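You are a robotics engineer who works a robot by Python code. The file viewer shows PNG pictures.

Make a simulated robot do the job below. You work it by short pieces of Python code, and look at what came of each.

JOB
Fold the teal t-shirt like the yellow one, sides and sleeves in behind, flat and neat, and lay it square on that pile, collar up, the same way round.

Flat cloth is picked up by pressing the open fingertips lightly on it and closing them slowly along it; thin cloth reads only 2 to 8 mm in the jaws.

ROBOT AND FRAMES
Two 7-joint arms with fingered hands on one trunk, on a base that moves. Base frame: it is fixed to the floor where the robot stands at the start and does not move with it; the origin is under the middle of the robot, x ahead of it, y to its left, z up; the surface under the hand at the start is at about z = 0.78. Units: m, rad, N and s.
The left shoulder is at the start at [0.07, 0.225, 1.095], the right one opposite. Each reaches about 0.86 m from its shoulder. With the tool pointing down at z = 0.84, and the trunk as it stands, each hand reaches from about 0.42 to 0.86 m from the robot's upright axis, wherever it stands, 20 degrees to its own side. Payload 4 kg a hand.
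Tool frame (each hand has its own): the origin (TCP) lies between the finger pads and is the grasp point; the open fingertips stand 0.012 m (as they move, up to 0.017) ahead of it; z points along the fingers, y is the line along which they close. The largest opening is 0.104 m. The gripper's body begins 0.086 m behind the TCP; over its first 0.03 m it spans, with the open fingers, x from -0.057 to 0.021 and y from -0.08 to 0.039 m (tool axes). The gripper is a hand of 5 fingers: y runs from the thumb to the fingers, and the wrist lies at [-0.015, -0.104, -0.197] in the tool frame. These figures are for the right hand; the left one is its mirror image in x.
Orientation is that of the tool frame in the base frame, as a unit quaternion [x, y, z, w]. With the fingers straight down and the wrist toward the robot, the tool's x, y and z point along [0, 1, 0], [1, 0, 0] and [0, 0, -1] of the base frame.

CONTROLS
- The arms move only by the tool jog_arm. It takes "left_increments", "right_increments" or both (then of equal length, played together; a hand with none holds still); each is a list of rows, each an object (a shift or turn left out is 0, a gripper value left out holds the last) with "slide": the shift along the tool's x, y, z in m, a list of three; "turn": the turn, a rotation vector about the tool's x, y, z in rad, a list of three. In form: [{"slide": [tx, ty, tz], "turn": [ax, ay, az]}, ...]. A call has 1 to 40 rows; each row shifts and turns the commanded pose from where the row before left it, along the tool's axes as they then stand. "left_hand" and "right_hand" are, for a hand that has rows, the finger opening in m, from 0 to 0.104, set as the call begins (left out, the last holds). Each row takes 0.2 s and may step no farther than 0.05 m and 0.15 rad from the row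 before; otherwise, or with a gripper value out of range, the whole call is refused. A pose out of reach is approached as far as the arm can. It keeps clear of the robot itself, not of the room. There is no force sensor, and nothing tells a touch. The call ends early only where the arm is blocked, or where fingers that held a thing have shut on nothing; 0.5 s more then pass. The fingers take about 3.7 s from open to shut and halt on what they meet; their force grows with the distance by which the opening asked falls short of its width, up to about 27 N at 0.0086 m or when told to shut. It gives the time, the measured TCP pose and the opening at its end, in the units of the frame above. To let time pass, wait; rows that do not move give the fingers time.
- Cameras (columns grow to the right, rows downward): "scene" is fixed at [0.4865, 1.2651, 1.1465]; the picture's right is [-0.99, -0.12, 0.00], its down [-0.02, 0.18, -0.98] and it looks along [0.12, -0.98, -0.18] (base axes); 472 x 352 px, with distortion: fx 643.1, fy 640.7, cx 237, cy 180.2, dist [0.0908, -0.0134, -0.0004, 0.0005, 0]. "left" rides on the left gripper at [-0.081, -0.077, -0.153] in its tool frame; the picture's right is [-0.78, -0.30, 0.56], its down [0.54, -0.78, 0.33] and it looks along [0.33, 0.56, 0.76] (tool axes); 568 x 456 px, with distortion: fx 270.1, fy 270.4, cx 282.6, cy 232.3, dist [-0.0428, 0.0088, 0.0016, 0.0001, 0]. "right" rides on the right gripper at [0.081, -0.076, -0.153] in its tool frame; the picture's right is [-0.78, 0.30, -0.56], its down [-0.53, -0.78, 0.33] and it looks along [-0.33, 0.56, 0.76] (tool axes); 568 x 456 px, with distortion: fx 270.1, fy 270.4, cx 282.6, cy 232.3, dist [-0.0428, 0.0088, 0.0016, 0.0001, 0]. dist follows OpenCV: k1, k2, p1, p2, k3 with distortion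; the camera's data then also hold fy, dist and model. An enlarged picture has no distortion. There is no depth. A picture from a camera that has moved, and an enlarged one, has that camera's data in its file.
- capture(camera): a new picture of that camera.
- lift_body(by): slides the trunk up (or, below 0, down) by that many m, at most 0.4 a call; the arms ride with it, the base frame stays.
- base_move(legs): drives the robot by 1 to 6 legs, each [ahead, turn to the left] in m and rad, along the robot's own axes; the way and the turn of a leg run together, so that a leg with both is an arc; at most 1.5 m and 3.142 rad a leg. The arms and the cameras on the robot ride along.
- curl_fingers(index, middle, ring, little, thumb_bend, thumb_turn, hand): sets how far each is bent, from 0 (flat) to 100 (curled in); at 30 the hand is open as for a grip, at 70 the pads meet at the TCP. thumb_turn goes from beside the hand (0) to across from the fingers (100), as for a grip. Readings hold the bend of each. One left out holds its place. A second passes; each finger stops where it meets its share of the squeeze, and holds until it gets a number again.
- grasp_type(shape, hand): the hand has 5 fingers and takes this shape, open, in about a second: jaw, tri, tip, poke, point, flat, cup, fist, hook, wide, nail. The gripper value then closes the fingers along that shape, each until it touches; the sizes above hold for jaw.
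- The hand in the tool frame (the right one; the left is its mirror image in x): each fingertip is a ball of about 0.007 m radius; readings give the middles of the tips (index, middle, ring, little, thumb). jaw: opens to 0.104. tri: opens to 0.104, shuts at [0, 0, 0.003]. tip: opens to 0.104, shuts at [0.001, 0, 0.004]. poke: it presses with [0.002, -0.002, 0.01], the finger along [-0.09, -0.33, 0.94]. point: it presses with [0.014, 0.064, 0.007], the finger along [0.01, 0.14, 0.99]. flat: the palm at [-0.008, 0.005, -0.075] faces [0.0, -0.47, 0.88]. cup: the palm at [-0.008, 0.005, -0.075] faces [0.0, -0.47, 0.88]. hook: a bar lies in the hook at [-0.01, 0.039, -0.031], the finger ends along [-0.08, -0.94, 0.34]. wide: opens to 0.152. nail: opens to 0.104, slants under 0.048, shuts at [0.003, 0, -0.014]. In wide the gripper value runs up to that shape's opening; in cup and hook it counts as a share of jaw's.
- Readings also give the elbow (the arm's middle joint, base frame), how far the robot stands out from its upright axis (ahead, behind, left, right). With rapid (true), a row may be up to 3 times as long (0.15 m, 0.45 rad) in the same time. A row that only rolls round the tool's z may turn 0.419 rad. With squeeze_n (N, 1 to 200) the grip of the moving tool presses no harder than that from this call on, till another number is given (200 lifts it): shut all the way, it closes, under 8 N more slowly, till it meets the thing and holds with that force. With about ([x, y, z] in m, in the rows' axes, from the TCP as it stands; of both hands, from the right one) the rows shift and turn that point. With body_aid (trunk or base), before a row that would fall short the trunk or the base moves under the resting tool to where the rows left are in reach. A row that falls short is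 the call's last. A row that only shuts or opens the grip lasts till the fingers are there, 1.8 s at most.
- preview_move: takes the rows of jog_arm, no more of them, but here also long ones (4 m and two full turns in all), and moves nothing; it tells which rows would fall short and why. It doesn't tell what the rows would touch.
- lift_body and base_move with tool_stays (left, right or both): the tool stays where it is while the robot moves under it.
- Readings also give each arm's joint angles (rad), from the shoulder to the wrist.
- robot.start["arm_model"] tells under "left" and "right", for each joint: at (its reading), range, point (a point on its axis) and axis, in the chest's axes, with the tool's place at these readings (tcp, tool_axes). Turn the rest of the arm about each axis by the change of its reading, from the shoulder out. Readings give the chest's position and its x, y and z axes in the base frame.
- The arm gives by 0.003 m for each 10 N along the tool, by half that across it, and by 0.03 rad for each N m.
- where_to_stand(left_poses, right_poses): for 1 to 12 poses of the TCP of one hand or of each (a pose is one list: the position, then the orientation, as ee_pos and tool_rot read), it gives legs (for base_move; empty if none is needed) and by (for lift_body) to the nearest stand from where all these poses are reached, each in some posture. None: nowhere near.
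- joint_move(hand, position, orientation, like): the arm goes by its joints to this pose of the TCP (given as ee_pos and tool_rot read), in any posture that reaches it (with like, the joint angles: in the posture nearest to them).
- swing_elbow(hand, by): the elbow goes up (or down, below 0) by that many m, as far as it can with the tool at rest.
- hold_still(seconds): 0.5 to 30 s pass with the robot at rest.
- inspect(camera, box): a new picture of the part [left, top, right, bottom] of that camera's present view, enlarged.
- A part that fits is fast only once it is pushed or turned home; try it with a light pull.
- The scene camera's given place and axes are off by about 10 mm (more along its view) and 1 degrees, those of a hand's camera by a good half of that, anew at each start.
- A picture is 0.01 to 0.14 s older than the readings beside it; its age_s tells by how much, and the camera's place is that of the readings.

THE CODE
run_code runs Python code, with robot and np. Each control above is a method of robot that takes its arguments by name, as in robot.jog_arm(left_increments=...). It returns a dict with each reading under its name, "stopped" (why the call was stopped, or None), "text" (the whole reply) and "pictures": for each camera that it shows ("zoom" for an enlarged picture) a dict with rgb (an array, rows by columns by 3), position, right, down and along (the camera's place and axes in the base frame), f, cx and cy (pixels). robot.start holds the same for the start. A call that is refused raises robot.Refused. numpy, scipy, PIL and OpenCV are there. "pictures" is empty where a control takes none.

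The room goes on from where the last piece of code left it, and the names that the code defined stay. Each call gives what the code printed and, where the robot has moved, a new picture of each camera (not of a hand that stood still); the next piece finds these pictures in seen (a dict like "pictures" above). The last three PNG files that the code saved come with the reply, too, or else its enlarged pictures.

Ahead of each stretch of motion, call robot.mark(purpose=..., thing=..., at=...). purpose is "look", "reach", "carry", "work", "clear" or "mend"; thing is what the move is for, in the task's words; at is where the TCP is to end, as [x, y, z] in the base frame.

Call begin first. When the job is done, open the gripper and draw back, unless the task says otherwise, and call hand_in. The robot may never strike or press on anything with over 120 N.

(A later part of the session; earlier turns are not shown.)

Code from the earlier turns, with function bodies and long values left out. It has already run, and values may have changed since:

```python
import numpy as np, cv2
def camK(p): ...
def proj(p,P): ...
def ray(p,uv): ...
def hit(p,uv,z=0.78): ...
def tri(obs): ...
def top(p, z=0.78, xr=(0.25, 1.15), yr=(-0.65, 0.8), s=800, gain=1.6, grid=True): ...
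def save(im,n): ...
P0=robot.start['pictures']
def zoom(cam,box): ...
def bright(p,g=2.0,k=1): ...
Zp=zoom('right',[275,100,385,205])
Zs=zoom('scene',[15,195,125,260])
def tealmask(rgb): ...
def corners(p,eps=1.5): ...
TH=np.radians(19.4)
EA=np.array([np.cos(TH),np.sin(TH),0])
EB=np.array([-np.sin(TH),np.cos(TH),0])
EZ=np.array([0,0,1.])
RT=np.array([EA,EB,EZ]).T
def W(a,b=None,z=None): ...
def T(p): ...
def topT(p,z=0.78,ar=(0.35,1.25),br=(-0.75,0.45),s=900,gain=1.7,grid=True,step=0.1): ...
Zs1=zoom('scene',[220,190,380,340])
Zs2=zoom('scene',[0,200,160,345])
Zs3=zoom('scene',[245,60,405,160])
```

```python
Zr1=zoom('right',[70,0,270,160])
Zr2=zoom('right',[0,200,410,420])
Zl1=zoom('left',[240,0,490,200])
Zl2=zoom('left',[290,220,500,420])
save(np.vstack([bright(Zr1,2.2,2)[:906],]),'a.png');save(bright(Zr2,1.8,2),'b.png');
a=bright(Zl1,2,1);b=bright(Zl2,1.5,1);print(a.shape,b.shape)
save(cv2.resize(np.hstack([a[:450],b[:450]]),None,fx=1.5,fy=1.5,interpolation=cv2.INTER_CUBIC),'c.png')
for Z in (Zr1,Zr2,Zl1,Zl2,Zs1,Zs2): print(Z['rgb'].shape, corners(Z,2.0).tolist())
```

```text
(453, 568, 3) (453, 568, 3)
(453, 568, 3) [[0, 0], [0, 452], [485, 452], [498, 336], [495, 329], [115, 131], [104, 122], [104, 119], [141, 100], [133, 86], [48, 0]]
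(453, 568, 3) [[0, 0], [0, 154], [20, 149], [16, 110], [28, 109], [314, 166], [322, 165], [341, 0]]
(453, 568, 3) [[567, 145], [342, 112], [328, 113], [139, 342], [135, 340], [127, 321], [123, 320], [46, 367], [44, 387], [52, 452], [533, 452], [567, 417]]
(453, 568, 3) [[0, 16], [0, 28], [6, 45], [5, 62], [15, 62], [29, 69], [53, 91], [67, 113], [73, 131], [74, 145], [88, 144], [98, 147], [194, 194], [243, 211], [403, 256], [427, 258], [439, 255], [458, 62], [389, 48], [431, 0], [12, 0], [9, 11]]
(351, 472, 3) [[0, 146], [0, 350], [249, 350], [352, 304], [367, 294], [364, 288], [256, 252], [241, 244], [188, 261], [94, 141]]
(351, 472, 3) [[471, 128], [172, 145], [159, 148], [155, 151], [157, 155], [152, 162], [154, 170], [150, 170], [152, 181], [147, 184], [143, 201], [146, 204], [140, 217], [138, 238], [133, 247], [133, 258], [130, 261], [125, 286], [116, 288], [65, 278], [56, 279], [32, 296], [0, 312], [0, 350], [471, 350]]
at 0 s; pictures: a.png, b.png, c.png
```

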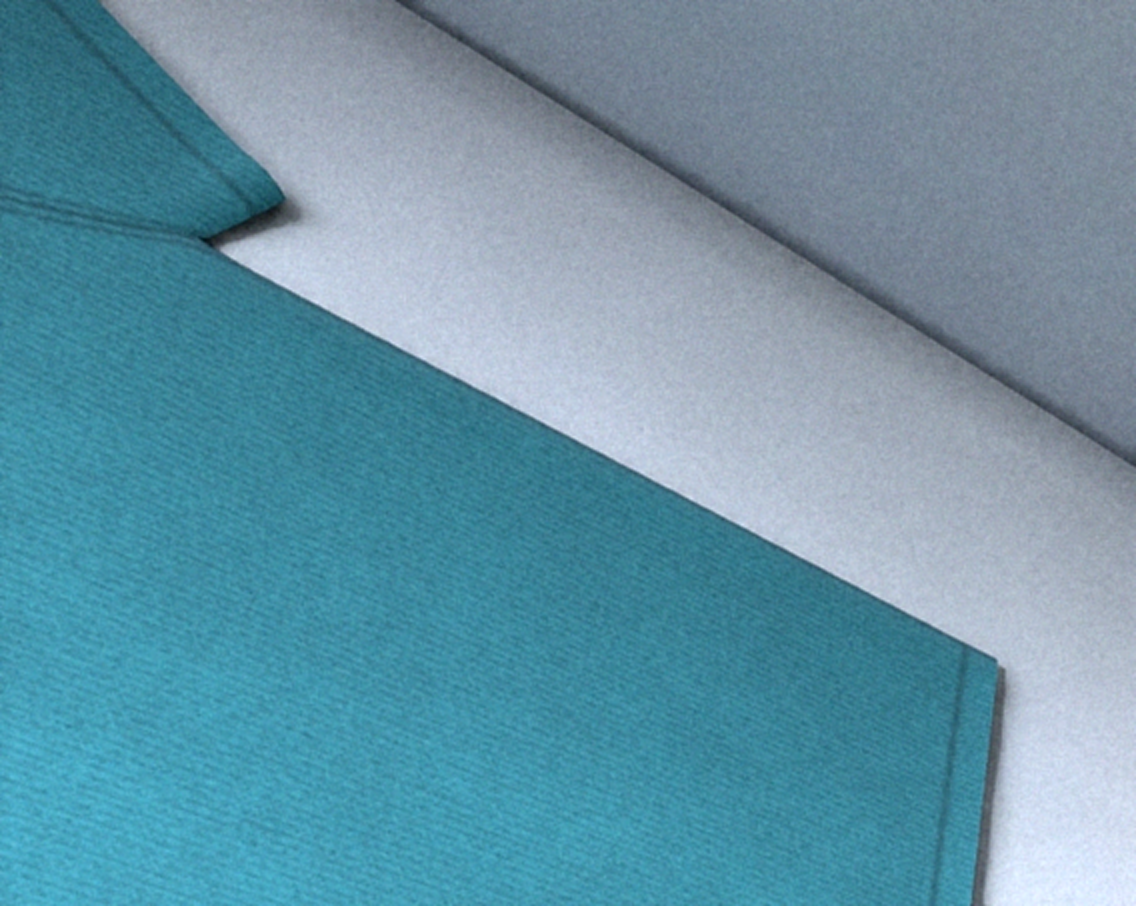

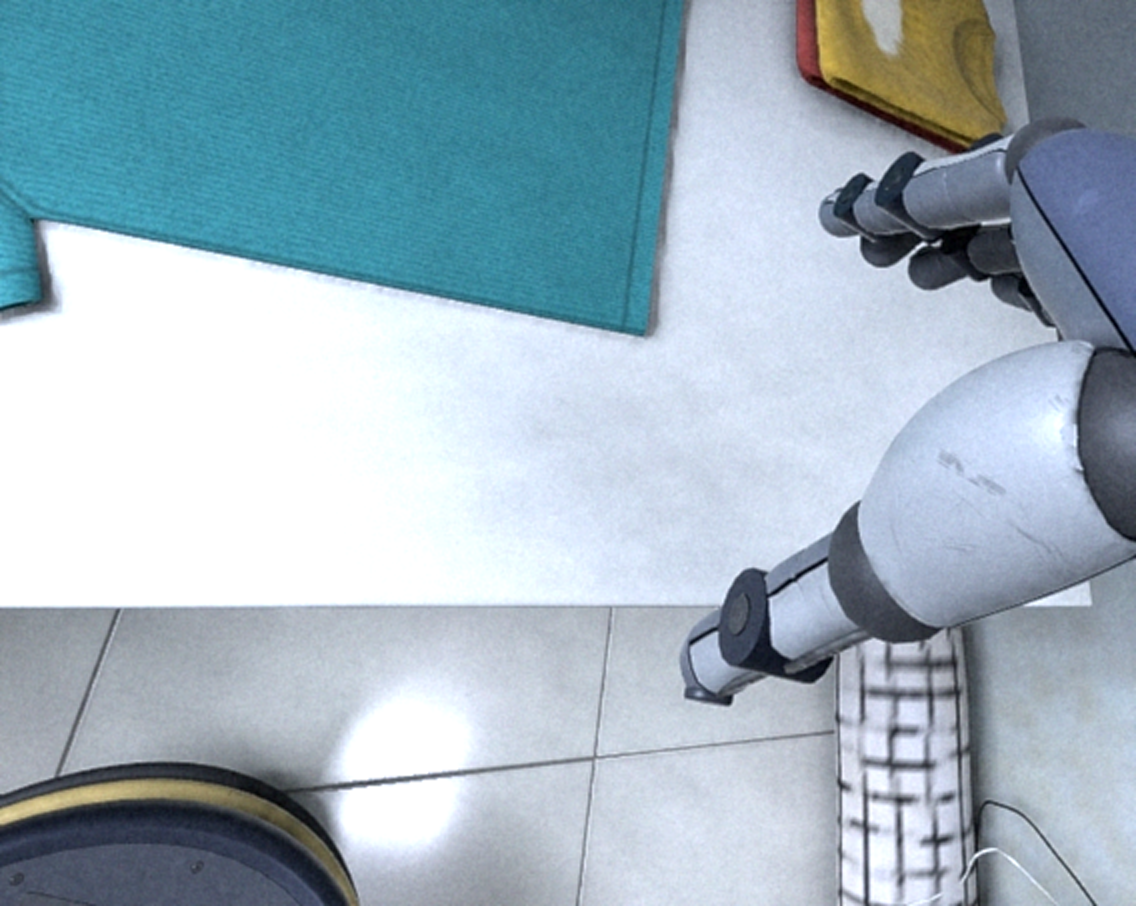

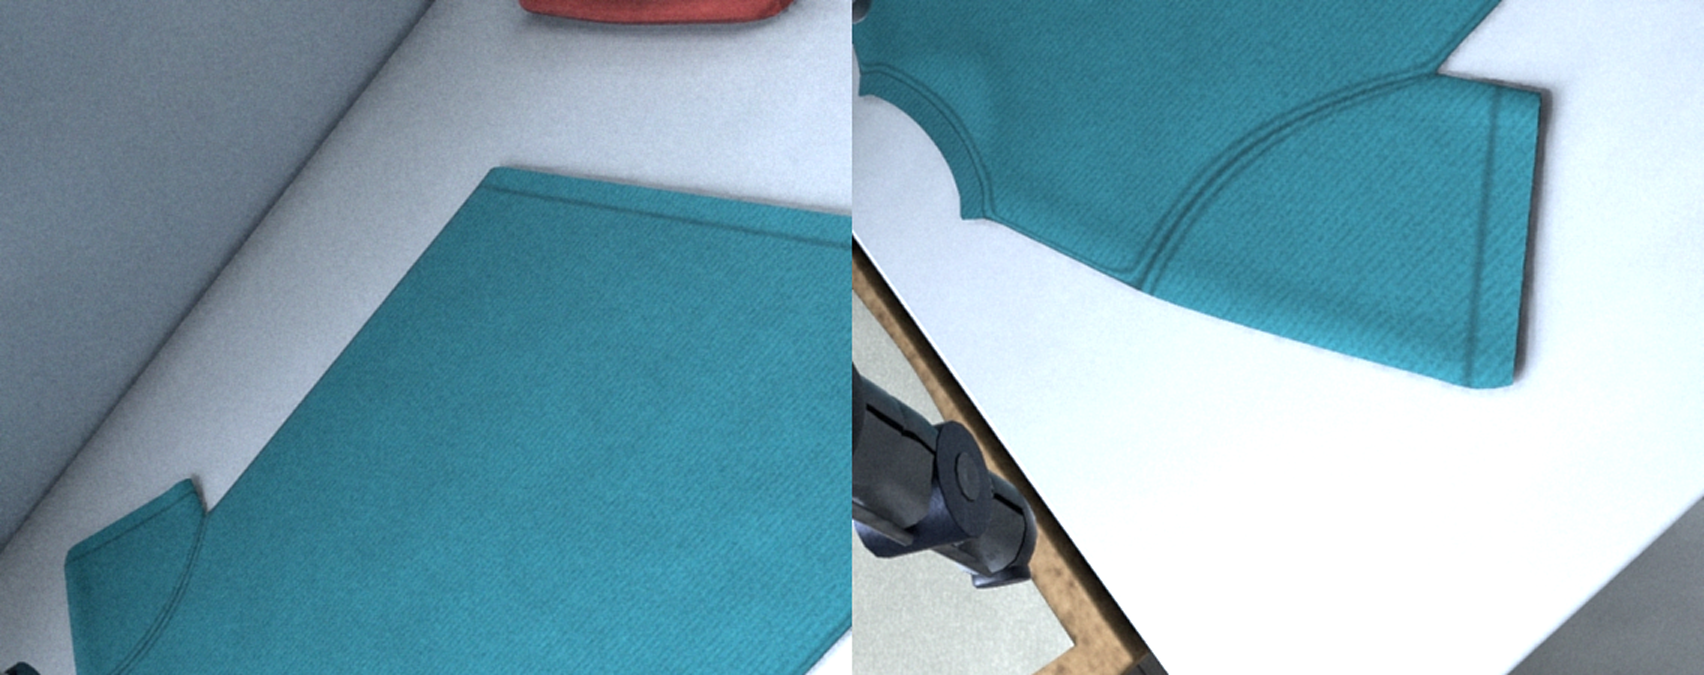

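```python
from scipy.spatial.transform import Rotation as Rot
from scipy.optimize import least_squares
S0=robot.start
def toolR(r,h): return Rot.from_quat(r[h+'_tool_rot']).as_matrix()
def tips(r,h): return np.array(r[h+'_ee_pos'])+np.array(r[h+'_fingertips'])@toolR(r,h).T
def corr(p,c):
    q=dict(p); R=np.array([p['right'],p['down'],p['along']],float)
    q['position']=np.array(p['position'])+c[3:]@R
    R2=Rot.from_rotvec(c[:3]).as_matrix()@R
    q['right'],q['down'],q['along']=R2
    return q
def px(u,v,k=2.): return ((u+.5)/k-.5,(v+.5)/k-.5)
OBS={
'fh':[('right',Zr1,px(997,660)),('left',Zl1,px(495,167,1.5)),('scene',Zs2,px(312,296))],
'fa':[('right',Zr1,px(203,239)),('left',Zl1,px(208,513,1.5)),('scene',Zs2,px(245,573))],
'fs':[('right',Zr1,px(285,202)),('left',Zl1,px(191,478,1.5)),('scene',Zs2,px(123,554))],
'nh':[('right',Zr2,px(645,335)),('scene',Zs1,px(198,283))],
'na':[('right',Zr2,px(33,219)),('left',Zl2,px(585,72,1.5)),('scene',Zs1,px(384,519))],
'ns':[('right',Zr2,px(42,301)),('left',Zl2,px(688,93,1.5)),('scene',Zs1,px(478,486))],
'nt':[('left',Zl2,px(660,384,1.5)),('scene',Zs1,px(738,585))],
'Tn':[('right',Zr2,px(1091,605)),('scene',Zs1,px(303,73))],
'Tf':[('right',Zp,px(868,322)),('scene',Zs2,px(14,83))]}
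FIX=[('scene',Zs3,px(734,527),tips(S0,'left')[4]),('scene',Zs3,px(497,398),tips(S0,'right')[4])]
names=list(OBS); CI={'scene':0,'left':1,'right':2}
def res(x):
    C=x[:18].reshape(3,6); zt=x[18]; P=x[19:].reshape(-1,3); r=[]
    for n,X in zip(names,P):
        for c,p,uv in OBS[n]: r+=list((proj(corr(p,C[CI[c]]),X)-uv)/p['f']/0.0012)
        r.append((X[2]-zt-(0 if n[0]=='T' else 0.005))/(0.0005 if n[0]=='T' else 0.003))
    for c,p,uv,X in FIX: r+=list((proj(corr(p,C[CI[c]]),X)-uv)/p['f']/0.0015)
    r+=list(C[0,:3]/0.012)+list(C[0,3:]/0.008)+list(C[1:,:3].ravel()/0.007)+list(C[1:,3:].ravel()/0.004)
    r.append((zt-0.78)/0.01)
    return np.array(r)
x0=np.r_[np.zeros(18),0.78,np.concatenate([hit(OBS[n][0][1],[OBS[n][0][2]])[0] for n in names])]
s=least_squares(res,x0,x_scale=0.01)
CAL={c:s.x[:18].reshape(3,6)[i] for c,i in CI.items()}
print(s.cost,CAL,s.x[18],np.sqrt(np.diag(np.linalg.inv(s.jac.T@s.jac)))[18])
for n,X in zip(names,s.x[19:].reshape(-1,3)): print(n,T(X).round(4))
def C_(p,c): return corr(p,CAL[c])
# pile
for nm,a,b in [('print far',(400,300),(335,312)),('print near',(490,540),(690,293)),('yel fold far top',(290,85),(108,372)),('yel fold near',(285,608),(882,372)),('collar far',(818,470),(262,200)),('collar near',(855,738),(720,183)),('red near',(205,605),(848,470)),('red far',(240,102),(60,465))]:
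    X,e=tri([(C_(Zp,'right'),px(*a)),(C_(Zs,'scene'),px(*b))]); print(nm,T(X).round(3),e)
```

```text
12.261353878480065 {'scene': array([-0.00830638,  0.00447272,  0.00240195, -0.00344546, -0.00904138,
       -0.00342258]), 'left': array([ 0.00147247, -0.00015339,  0.00820978,  0.00093828, -0.0016255 ,
       -0.00144301]), 'right': array([ 5.54262714e-03,  5.08578195e-03,  4.25717684e-05, -2.03155468e-03,
       -1.60270867e-03,  2.22828971e-03])} 0.7780021623224802 0.00284210011787504
fh [ 0.969  -0.2299  0.7827]
fa [0.9739 0.0651 0.7823]
fs [1.0105 0.0499 0.7832]
nh [ 0.6051 -0.2282  0.7827]
na [0.6034 0.0672 0.7822]
ns [0.5676 0.0522 0.7841]
nt [0.5056 0.1515 0.7818]
Tn [ 0.4442 -0.6667  0.778 ]
Tf [ 1.1467 -0.6705  0.7781]
print far [ 0.984 -0.4    0.815] [0.005, 0.005]
print near [ 0.9   -0.426  0.814] [0.0014, 0.0014]
yel fold far top [ 1.037 -0.354  0.817] [0.0009, 0.0009]
yel fold near [ 0.852 -0.359  0.807] [0.0001, 0.0001]
collar far [ 1.018 -0.595  0.805] [0.0018, 0.0018]
collar near [ 0.893 -0.584  0.811] [0.0033, 0.0033]
red near [ 0.862 -0.347  0.785] [0.0001, 0.0001]
red far [ 1.049 -0.351  0.794] [0.0011, 0.0011]
at 0 s; pictures: none, as the robot has not moved
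```

```python
ZT=0.778
save(topT(C_(Zp,'right'),z=0.812,ar=(0.8,1.12),br=(-0.66,-0.30),s=2400,gain=2,step=0.05),'a.png')
save(topT(C_(P0['left'],'left'),z=0.783,ar=(0.45,1.15),br=(-0.3,0.35),s=1400,gain=1.7,step=0.05),'b.png')
def Rt(yaw=0,pitch=0,roll=0):
    # tool orientation in the base frame; yaw about z from facing the table; pitch>0 points fingers forward (about tool x); roll about tool y
    R0=np.array([[0,1,0],[1,0,0],[0,0,-1.]]).T
    return RT@Rot.from_euler('z',yaw,degrees=True).as_matrix()@R0@Rot.from_euler('x',-pitch,degrees=True).as_matrix()@Rot.from_euler('y',roll,degrees=True).as_matrix()
def pose(p,R): return list(map(float,W(p)))+list(map(float,Rot.from_matrix(R).as_quat()))
print(T(Rt(0,20)[:,2]))
for L,R in [([pose((1.05,0.13,0.79),Rt())],[pose((0.96,-0.2,0.79),Rt())]),
            ([pose((1.05,0.13,0.79),Rt()),pose((0.53,0.13,0.79),Rt())],[pose((0.96,-0.2,0.79),Rt()),pose((0.61,-0.2,0.79),Rt())]),
            ([pose((0.86,0.13,0.79),Rt()),pose((0.53,0.13,0.79),Rt())],[pose((0.77,-0.2,0.79),Rt()),pose((0.61,-0.2,0.79),Rt())])]:
    print(robot.where_to_stand(left_poses=L,right_poses=R)['text'])
```

```text
[ 3.42020143e-01  1.46701972e-17 -9.39692621e-01]
legs: [[0.0, 0.197], [0.3824, 0.0], [0.0, -0.197]]
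by: 0.0
legs: [[0.0, 0.166], [0.4562, 0.0], [0.0, -0.166]]
by: 0.2
legs: [[0.0, 0.983], [0.2704, 0.0], [0.0, -0.983]]
by: 0.0
at 0 s; pictures: scene, a.png, b.png
```

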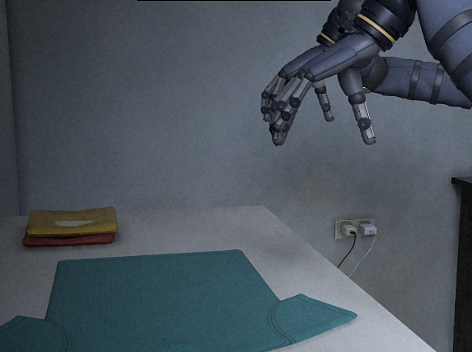

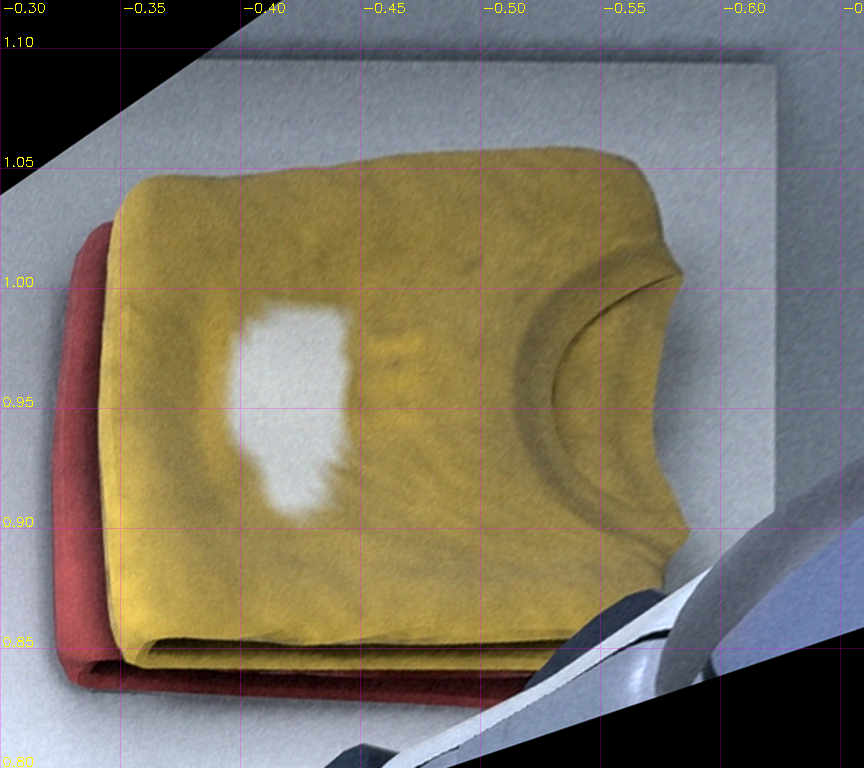

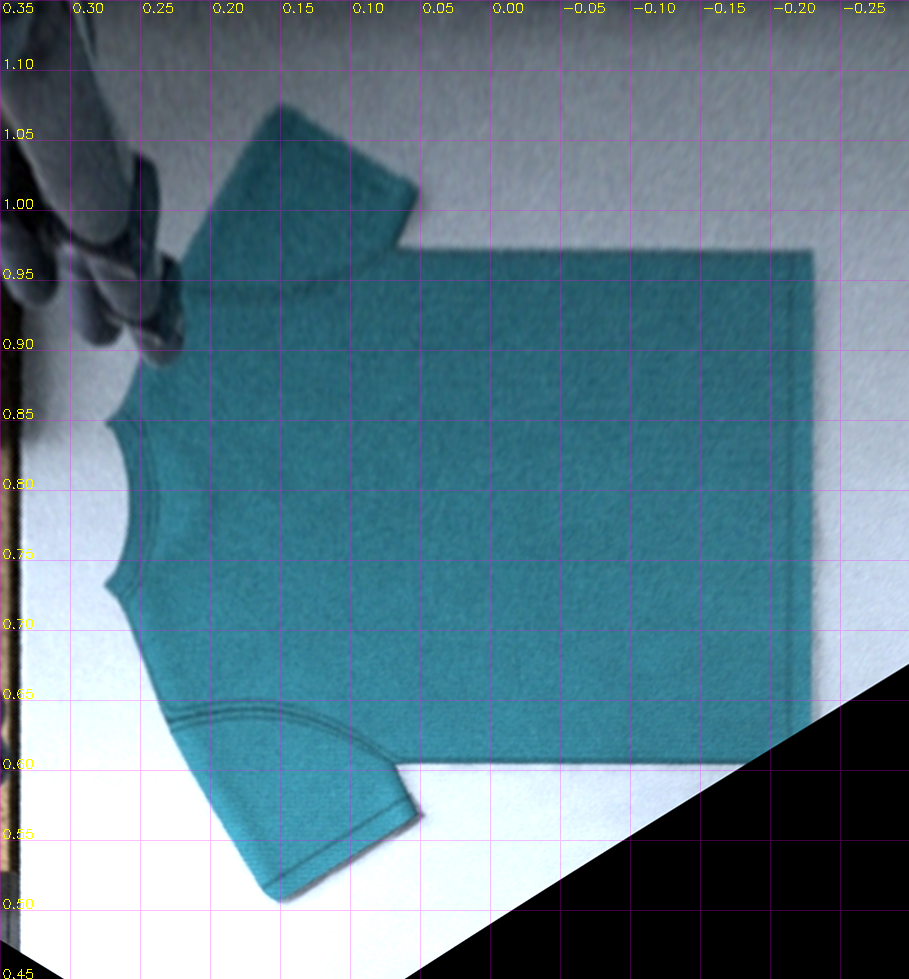

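```python
AM=S0['arm_model']
def fk(h,q,full=False):
    m=AM[h]; R=np.eye(3); t=np.zeros(3); pts=[];axs=[]
    for i in range(7):
        p=np.array(m['point'][i]); ax=np.array(m['axis'][i]); ax=ax/np.linalg.norm(ax)
        pts.append(R@p+t); axs.append(R@ax)
        Ri=Rot.from_rotvec(ax*(q[i]-m['at'][i])).as_matrix()
        t=R@(p-Ri@p)+t; R=R@Ri
    P=R@np.array(m['tcp'])+t; Q=R@np.array(m['tool_axes']).T
    return (P,Q,np.array(pts),np.array(axs)) if full else (P,Q)
def ik(h,P,Q,q0=None,n=60):
    m=AM[h]; lo,hi=np.array(m['range']).T; lo=lo+0.03; hi=hi-0.03
    q=np.array(m['at'] if q0 is None else q0,float)
    for it in range(n):
        p,R,pts,axs=fk(h,q,True)
        e=np.r_[P-p,0.3*Rot.from_matrix(Q@R.T).as_rotvec()]
        if np.linalg.norm(e)<2e-4: break
        J=np.vstack([np.cross(axs,p-pts).T,0.3*axs.T])
        for _ in range(3):
            dq=J.T@np.linalg.solve(J@J.T+1e-3*np.eye(6),e)
            bad=((q+dq<lo)&(q<=lo+1e-6))|((q+dq>hi)&(q>=hi-1e-6))
            if not bad.any(): break
            J[:,bad]=0
        dq*=min(1,0.3/np.abs(dq).max()); q=np.clip(q+dq,lo,hi)
    return q,np.linalg.norm(e)
def chk(h,p,R,stand,q0=None):
    # stand=(a,b,yaw deg from facing the table,chest z)
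    Rb=RT@Rot.from_euler('z',stand[2],degrees=True).as_matrix(); c=W(stand[0],stand[1],stand[3])
    q,e=ik(h,Rb.T@(W(p)-c),Rb.T@R,q0)
    el=T(Rb@fk(h,q,True)[2][3]+c)
    return q,e,el
for A in (0.17,0.22,0.26,0.30):
  for cz in (1.0,1.095):
    out=[]
    for pit in (0,10,20):
        best=0
        for a in np.arange(0.9,1.2,0.01):
            q,e,el=chk('left',(a,0.13,0.79),Rt(0,pit),(A,-0.08,0,cz))
            if e<0.002: best=a
            else: break
        out.append(round(best,2))
    print(A,cz,out)
for A in (0.05,0.1,0.17,0.25):
  for cz in (1.095,1.2,1.3):
    q,e,el=chk('left',(0.52,0.13,0.79),Rt(),(A,-0.05,0,cz));print(A,cz,q.round(2),round(e,4),el.round(2))
```

```text
0.17 1.0 [np.float64(0.98), np.float64(1.01), np.float64(1.04)]
0.17 1.095 [np.float64(0.97), np.float64(1.0), np.float64(1.02)]
0.22 1.0 [np.float64(1.03), np.float64(1.06), np.float64(1.09)]
0.22 1.095 [np.float64(1.02), np.float64(1.05), np.float64(1.07)]
0.26 1.0 [np.float64(1.07), np.float64(1.1), np.float64(1.13)]
0.26 1.095 [np.float64(1.06), np.float64(1.09), np.float64(1.11)]
0.3 1.0 [np.float64(1.11), np.float64(1.14), np.float64(1.17)]
0.3 1.095 [np.float64(1.1), np.float64(1.13), np.float64(1.15)]
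0.05 1.095 [ 0.49  0.74 -0.71  2.24  0.42 -1.59  0.92] 0.0001 [0.25 0.39 0.88]
0.05 1.2 [ 0.26  0.67 -0.71  2.05  0.2  -1.33  0.87] 0.0001 [0.2  0.37 0.95]
0.05 1.3 [ 0.14  0.56 -0.7   1.79  0.05 -1.06  0.84] 0.0001 [0.17 0.34 1.02]
0.1 1.095 [ 0.39  0.79 -0.71  2.4   0.37 -1.64  0.99] 0.0002 [0.28 0.4  0.88]
0.1 1.2 [ 0.13  0.72 -0.7   2.2   0.12 -1.35  0.93] 0.0 [0.22 0.38 0.95]
0.1 1.3 [-0.    0.6  -0.68  1.92 -0.04 -1.07  0.89] 0.0 [0.18 0.35 1.02]
0.17 1.095 [ 0.29  0.79 -0.72  2.48  0.31 -1.69  1.01] 0.0343 [0.32 0.4  0.87]
0.17 1.2 [-0.08  0.77 -0.69  2.37 -0.02 -1.37  0.99] 0.0002 [0.23 0.4  0.95]
0.17 1.3 [-0.22  0.63 -0.65  2.08 -0.18 -1.07  0.95] 0.0 [0.2  0.36 1.03]
0.25 1.095 [ 0.14  0.67 -0.8   2.48  0.08 -1.77  0.99] 0.0944 [0.37 0.37 0.83]
0.25 1.2 [-0.4   0.77 -0.66  2.48 -0.27 -1.3   1.01] 0.0101 [0.24 0.4  0.97]
0.25 1.3 [-0.52  0.62 -0.58  2.19 -0.37 -1.    0.98] 0.0 [0.2  0.36 1.05]
at 0 s; pictures: none, as the robot has not moved
```

```python
def show(r):
    for h in ('left','right'):
        if h+'_ee_pos' in r:
            R=RT.T@toolR(r,h)
            print(h,'T',T(r[h+'_ee_pos']).round(4),'y',R[:,1].round(3),'z',R[:,2].round(3),'w',r[h+'_width'],'q',r[h+'_joint angles'],'el',T(r[h+'_elbow']).round(2))
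    x=r.get('robot x, y, heading')
    print('t',r.get('t'),'stopped',r['stopped'],'base',None if x is None else (T([x[0],x[1],0])[:2].round(3),round(np.degrees(x[2]-TH),1)),'chest',r.get('chest position'),r.get('stands out'))
robot.mark(purpose='reach',thing='teal t-shirt, near sleeve and hem corner',at=W(0.53,0.14,0.80).tolist())
r=robot.base_move(legs=[[0.115,0.338]])
show(r); print(r['text']); print(r['pictures'].keys())
```

```text
left T [0.5982 0.3736 1.0648] y [ 1.    -0.005  0.   ] z [ 0.  0. -1.] w 0.1038 q [0.99, 1.119, -0.222, 1.929, 1.215, -1.852, 0.435] el [0.32 0.5  1.03]
right T [ 0.6475 -0.0033  1.0644] y [ 1.    -0.005  0.   ] z [ 0.  0. -1.] w 0.1038 q [1.702, 0.229, -1.208, 1.674, -2.061, 1.829, -1.854] el [ 0.5  -0.3   1.14]
t 2.0 stopped None base (array([ 0.113, -0.022]), np.float64(-0.3)) chest [0.1123, 0.0184, 1.0953] [0.61, 0.27, 0.6, 0.35]
t: 2.0
left_ee_pos: [0.4401, 0.5511, 1.0648]
left_tool_rot: [0.58, 0.815, 0.0, 0.0]
left_width: 0.1038
left_shape: jaw
left_bend: [30.0, 30.0, 30.0, 30.0, 30.0, 97.0]
left_fingertips: [[-0.0067, 0.0575, 0.003], [0.0112, 0.0591, 0.0035], [0.0282, 0.0605, 0.0002], [0.0427, 0.057, -0.0183], [-0.0001, -0.0595, 0.0025]]
left_joint angles: [0.99, 1.119, -0.222, 1.929, 1.215, -1.852, 0.435]
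left_elbow: [0.135, 0.577, 1.03]
right_ee_pos: [0.6118, 0.212, 1.0644]
right_tool_rot: [0.58, 0.815, 0.0, 0.0]
right_width: 0.1038
right_shape: jaw
right_bend: [30.0, 30.0, 30.0, 30.0, 30.0, 97.0]
right_fingertips: [[0.006, 0.0576, 0.0028], [-0.0106, 0.0589, 0.0039], [-0.0276, 0.059, 0.0003], [-0.0426, 0.0573, -0.0188], [0.0001, -0.0593, 0.002]]
right_joint angles: [1.702, 0.229, -1.208, 1.674, -2.061, 1.829, -1.854]
right_elbow: [0.575, -0.118, 1.145]
trunk travel left (down, up): [-0.59, 0.35]
robot x, y, heading: [0.1138, 0.0168, 0.334]
stands out: [0.61, 0.27, 0.6, 0.35]
chest position: [0.1123, 0.0184, 1.0953]
chest axes: [[0.9444, 0.3287, 0.0004], [-0.3287, 0.9444, 0.0003], [-0.0003, -0.0004, 1.0]]
dict_keys([])
at 2 s; pictures: scene, right, left
```

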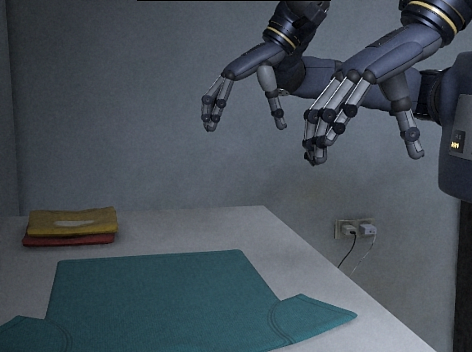

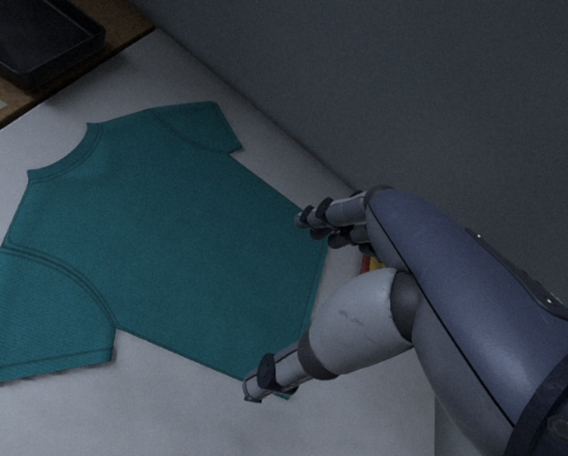

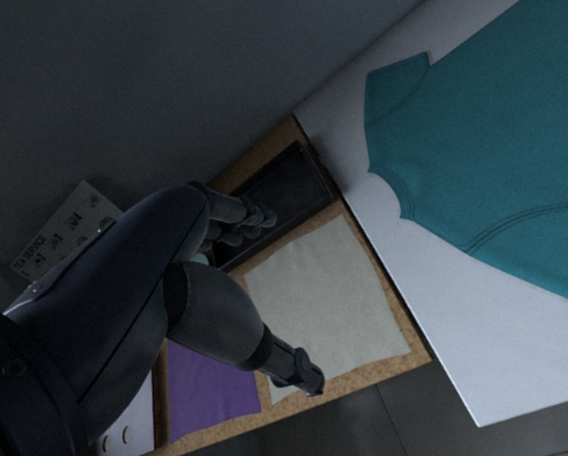

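```python
from scipy.spatial.transform import Slerp
CMD={}; LAST={'r':r}
def sync(r,hs=('left','right')):
    for h in hs: CMD[h]=(np.array(r[h+'_ee_pos'],float),toolR(r,h))
sync(r)
def rows_from(h,path,start=None):
    # path: list of (table-frame position, base-frame rotation)
    p,R=CMD[h] if start is None else start; rows=[]
    for q,Q in path:
        q=W(q); rows.append({'slide':[float(v) for v in R.T@(q-p)],'turn':[float(v) for v in Rot.from_matrix(R.T@Q).as_rotvec()]}); p,R=q,Q
    return rows,(p,R)
def ease(n): 
    s=np.arange(1,n+1)/n; return 0.5*s+0.5*(3*s*s-2*s**3)
def seg(p0,R0,p1,R1,n,via=None,ez=True):
    s=ease(n) if ez else np.arange(1,n+1)/n
    p0=np.array(p0,float);p1=np.array(p1,float); sl=Slerp([0,1],Rot.from_matrix([R0,R1]))
    if via is None: f=lambda t:p0+(p1-p0)*t
    else:
        C=[p0]+[np.array(v,float) for v in np.atleast_2d(via)]+[p1]
        def f(t):
            c=list(C)
            while len(c)>1: c=[a*(1-t)+b*t for a,b in zip(c[:-1],c[1:])]
            return c[0]
    return [(f(t),sl(min(t,1)).as_matrix()) for t in s]
def cur(h): return T(CMD[h][0]),CMD[h][1]
def to(h,p,R=None,n=8,via=None,ez=True):
    p0,R0=cur(h); return seg(p0,R0,p,R0 if R is None else R,n,via,ez)
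def preview(L=None,R=None):
    kw={}
    if L: kw['left_increments']=rows_from('left',L)[0]
    if R: kw['right_increments']=rows_from('right',R)[0]
    x=robot.preview_move(**kw); print(x['text']); return x
def go(L=None,R=None,lw=None,rw=None,quiet=False,**kw):
    ends={}
    if L: kw['left_increments'],ends['left']=rows_from('left',L)
    if R: kw['right_increments'],ends['right']=rows_from('right',R)
    if lw is not None: kw['left_hand']=lw
    if rw is not None: kw['right_hand']=rw
    r=robot.jog_arm(**kw); LAST['r']=r
    for h,e in ends.items():
        CMD[h]=e
        d=T(np.array(r[h+'_ee_pos'])-e[0]); 
        if not quiet: print(h,'err mm',(d*1000).round(1),'rot',np.degrees(Rot.from_matrix(e[1].T@toolR(r,h)).as_rotvec()).round(2))
        if r['stopped'] or np.linalg.norm(d)>0.015: print('!! resync',h,r['stopped']); sync(r,[h])
    if not quiet: show(r)
    return r
R0=Rt()
L=[((0.535,0.14,0.83),R0),((0.535,0.14,0.79),R0),((0.69,0.14,0.93),R0),((0.85,0.14,0.81),R0)]
Rr=[((0.62,-0.207,0.83),R0),((0.62,-0.207,0.79),R0),((0.69,-0.207,0.86),R0),((0.76,-0.207,0.81),R0)]
x=preview(L,Rr)
Zt=zoom('scene',[372,60,472,260]); save(bright(Zt,2.5,2),'a.png')
sc=C_(seen['scene'],'scene')
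for uv in [(440,150),(440,185),(457,230),(455,280)]:
    c,d=ray(sc,[uv]); c=T(c);d=T(d[0]); print(uv,(c+d*(-0.02-c[1])/d[1]).round(3))
```

```text
every row is in reach
left fingertips at the last pose, as now bent (base frame): [[0.812, 0.429, 0.807], [0.808, 0.445, 0.806], [0.803, 0.461, 0.81], [0.795, 0.474, 0.829], [0.7, 0.395, 0.808]]
right fingertips at the last pose, as now bent (base frame): [[0.839, 0.082, 0.807], [0.845, 0.067, 0.806], [0.851, 0.051, 0.81], [0.854, 0.036, 0.829], [0.73, 0.038, 0.808]]
(440, 150) [ 0.288 -0.02   1.01 ]
(440, 185) [ 0.284 -0.02   0.946]
(457, 230) [ 0.245 -0.02   0.86 ]
(455, 280) [ 0.243 -0.02   0.764]
at 2 s; pictures: scene, a.png
```

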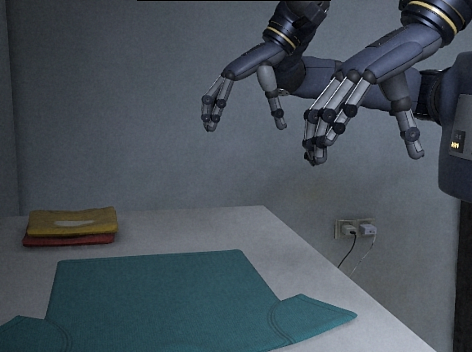

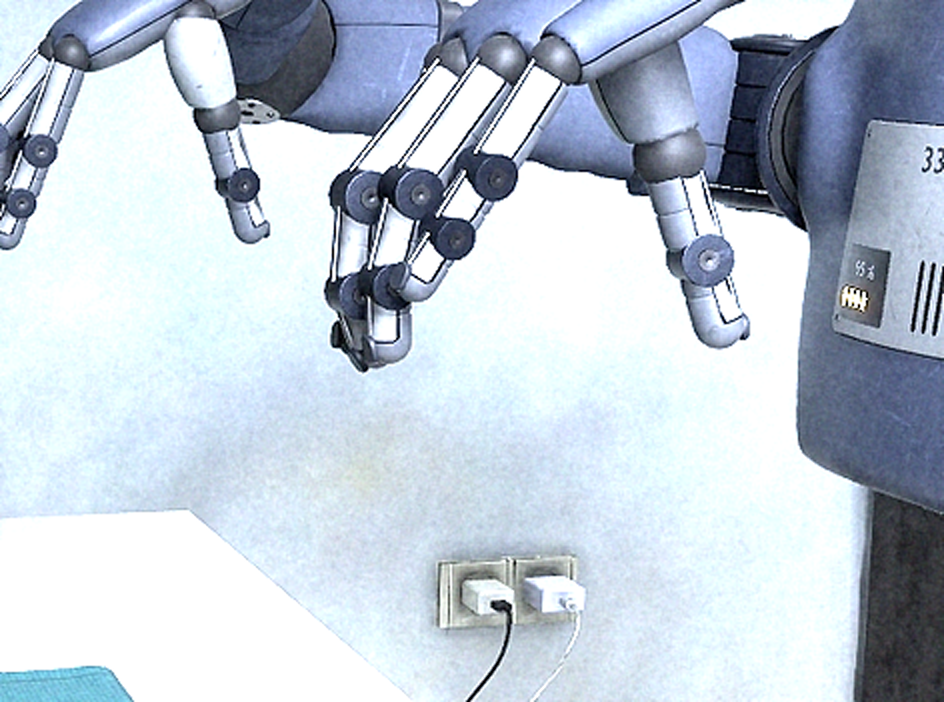

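```python
P1=dict(seen)
Zr3=zoom('right',[0,80,270,300]); Zl3=zoom('left',[340,20,568,270])
robot.mark(purpose='reach',thing='teal t-shirt, near sleeve and hem corner',at=W(0.535,0.14,0.825).tolist())
r=go(to('left',(0.535,0.14,0.825),R0,12,via=(0.54,0.15,0.97)),to('right',(0.624,-0.207,0.825),R0,12,via=(0.625,-0.20,0.97)),lw=0.03,rw=0.03)
print(r['left_fingertips'],r['right_fingertips'],r['left_bend'])
```

```text
left err mm [-0.2  0.2 -0.8] rot [0.   0.   0.18]
right err mm [ 0.3 -0.  -0.3] rot [ 0.03 -0.16 -0.23]
left T [0.5348 0.1402 0.8242] y [ 1.    -0.003  0.   ] z [ 0.  0. -1.] w 0.0304 q [0.723, 0.841, -0.96, 2.426, 0.517, -1.702, 1.19] el [0.35 0.44 0.93]
right T [ 0.6243 -0.207   0.8247] y [ 1.     0.004 -0.   ] z [-0.    -0.003 -1.   ] w 0.029 q [1.304, 0.941, -1.506, 2.126, -2.4, 1.302, -1.866] el [ 0.38 -0.5   1.04]
t 5.2 stopped None base (array([ 0.113, -0.022]), np.float64(-0.3)) chest [0.1128, 0.0188, 1.0947] [0.57, 0.27, 0.54, 0.54]
[[-0.0062, 0.0221, 0.0033], [0.0107, 0.0218, 0.0028], [0.0269, 0.0232, -0.0004], [0.042, 0.0245, -0.0123], [0.0001, -0.0219, 0.0027]] [[0.0061, 0.0227, 0.0037], [-0.0102, 0.0227, 0.0036], [-0.027, 0.0221, -0.0004], [-0.0414, 0.0251, -0.0121], [0.0003, -0.0231, 0.0031]] [58.0, 59.0, 58.0, 58.0, 58.0, 100.0]
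at 5 s; pictures: scene, right, left, 024_zoom.png, 025_zoom.png
```

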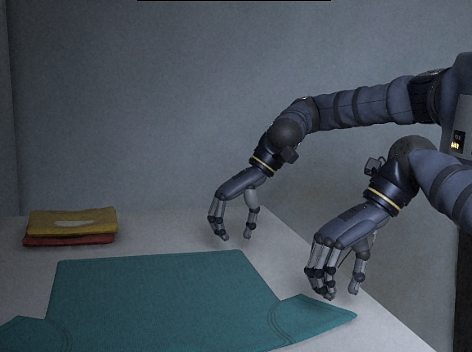

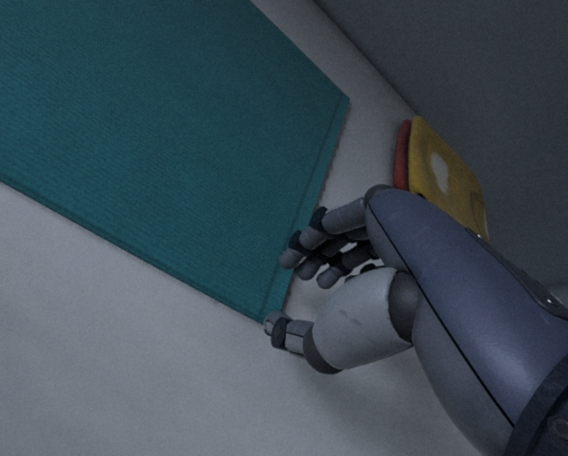

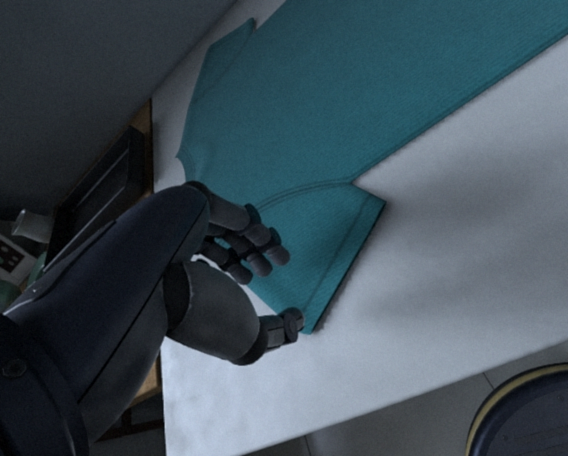

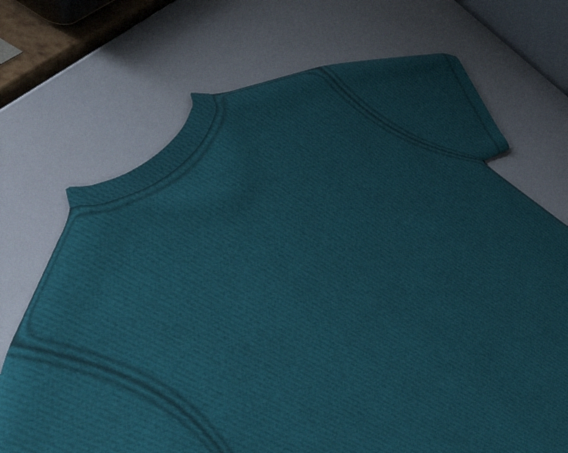

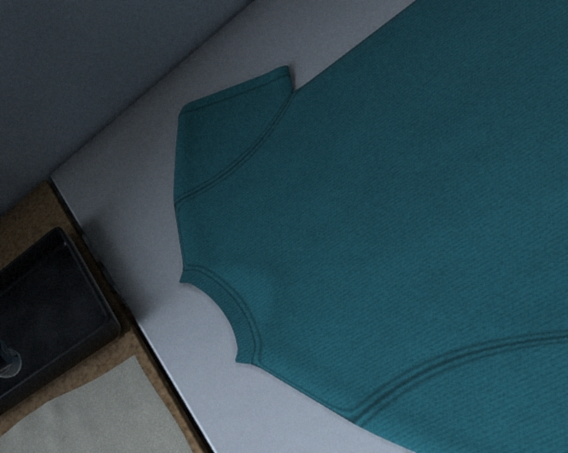

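```python
P2=dict(seen); r2=r
Zl4=zoom('left',[240,165,440,345]); Zr4=zoom('right',[225,200,375,350]); Zr5=zoom('right',[320,80,500,240]); Zl5=zoom('left',[150,0,300,180]); Zs4=zoom('scene',[200,200,380,340])
save(bright(Zl4,2,2),'a.png');save(bright(Zr4,2.4,2),'b.png');save(bright(Zr5,2.6,2),'c.png')
```

```text
at 5 s; pictures: a.png, b.png, c.png
```

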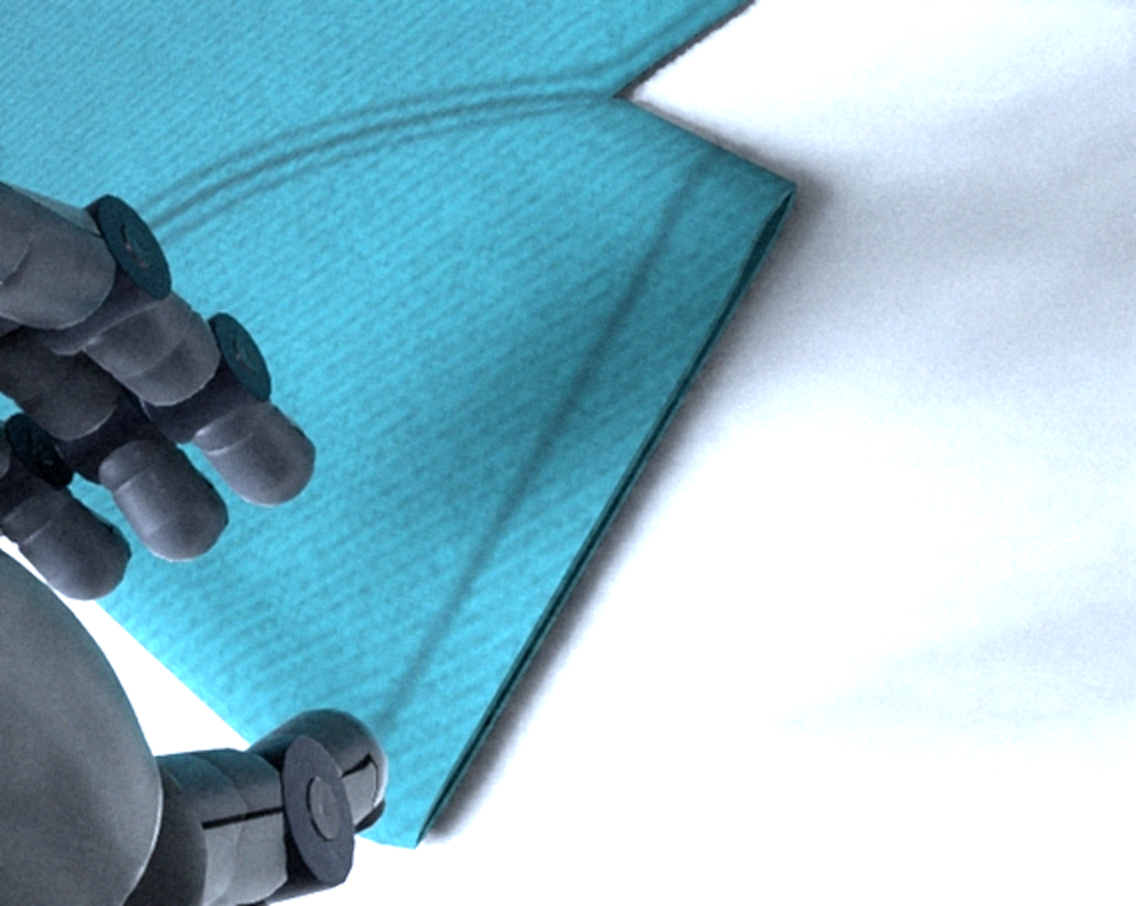

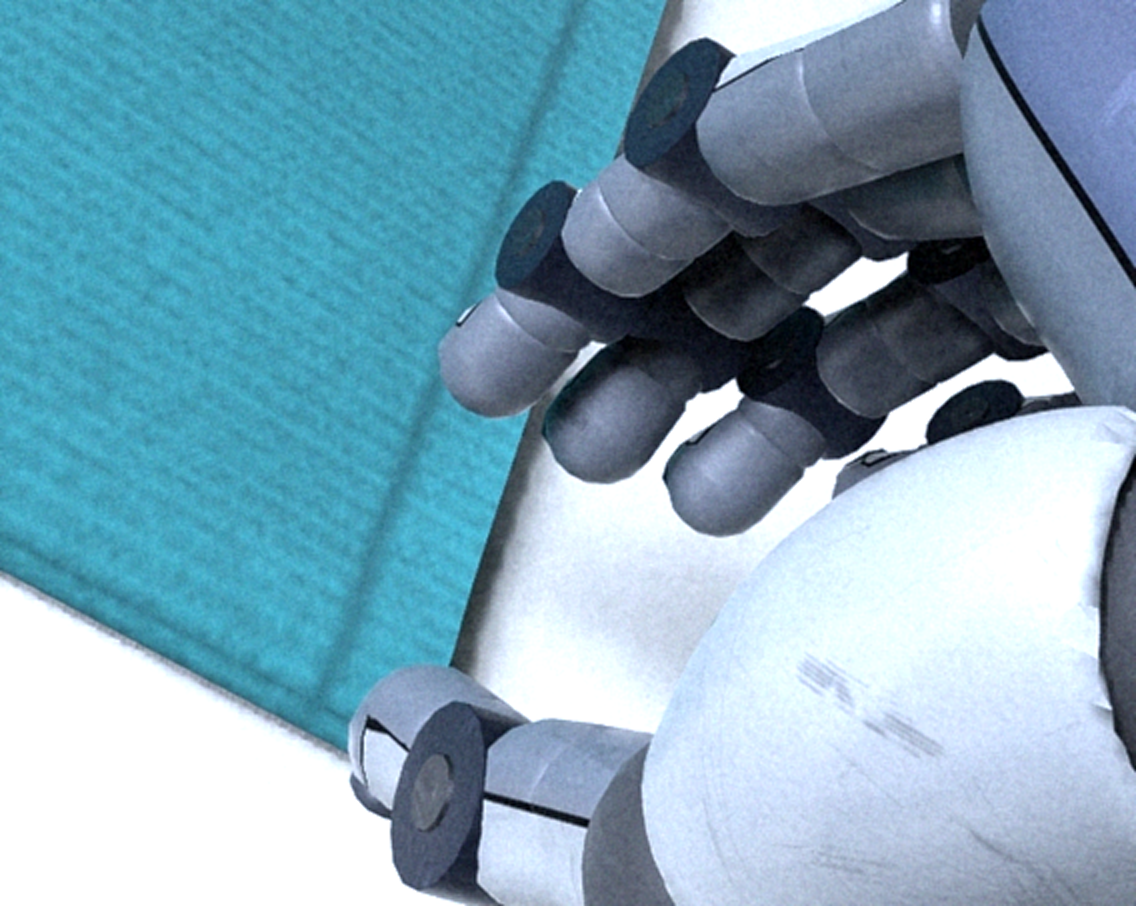

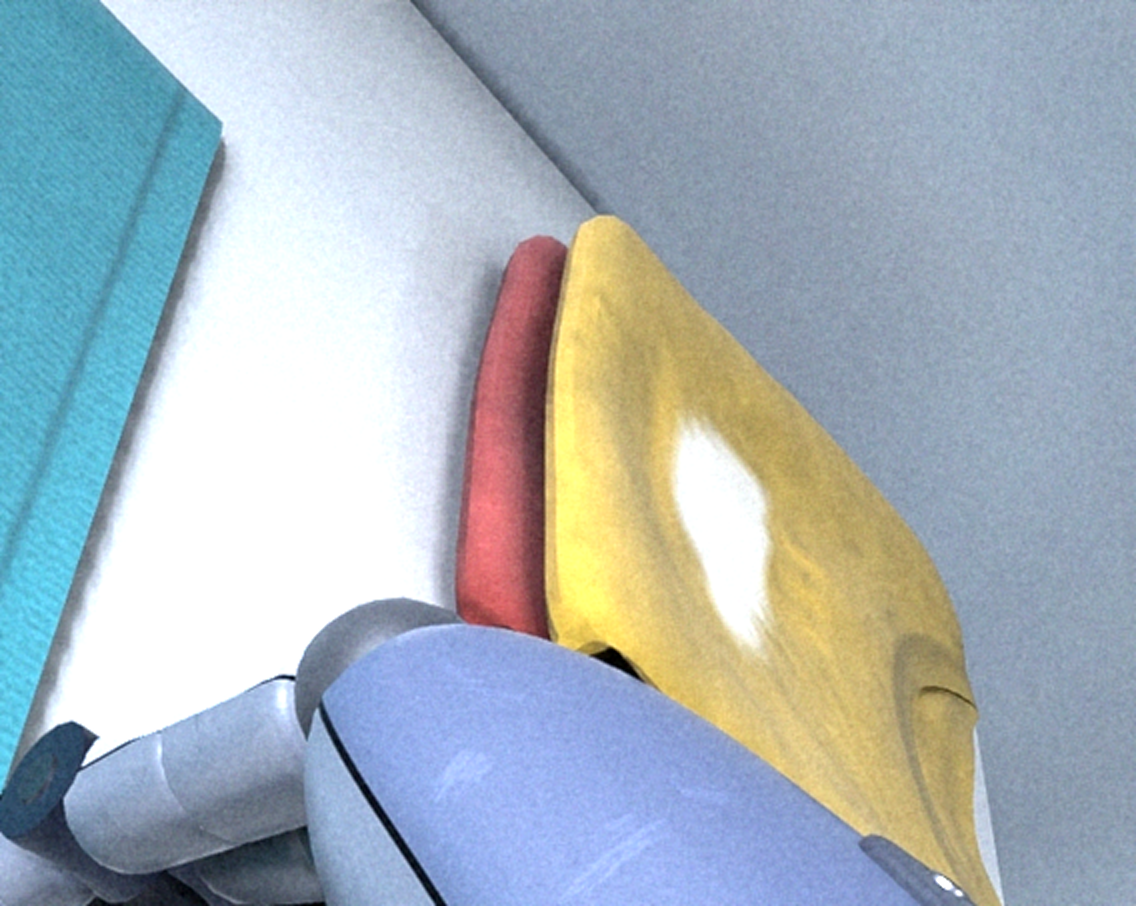

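```python
save(bright(Zl5,2.4,2),'a.png');save(bright(Zs4,1.6,2),'b.png');save(bright(Zr3,2.4,2),'c.png')
```

```text
at 5 s; pictures: a.png, b.png, c.png
```

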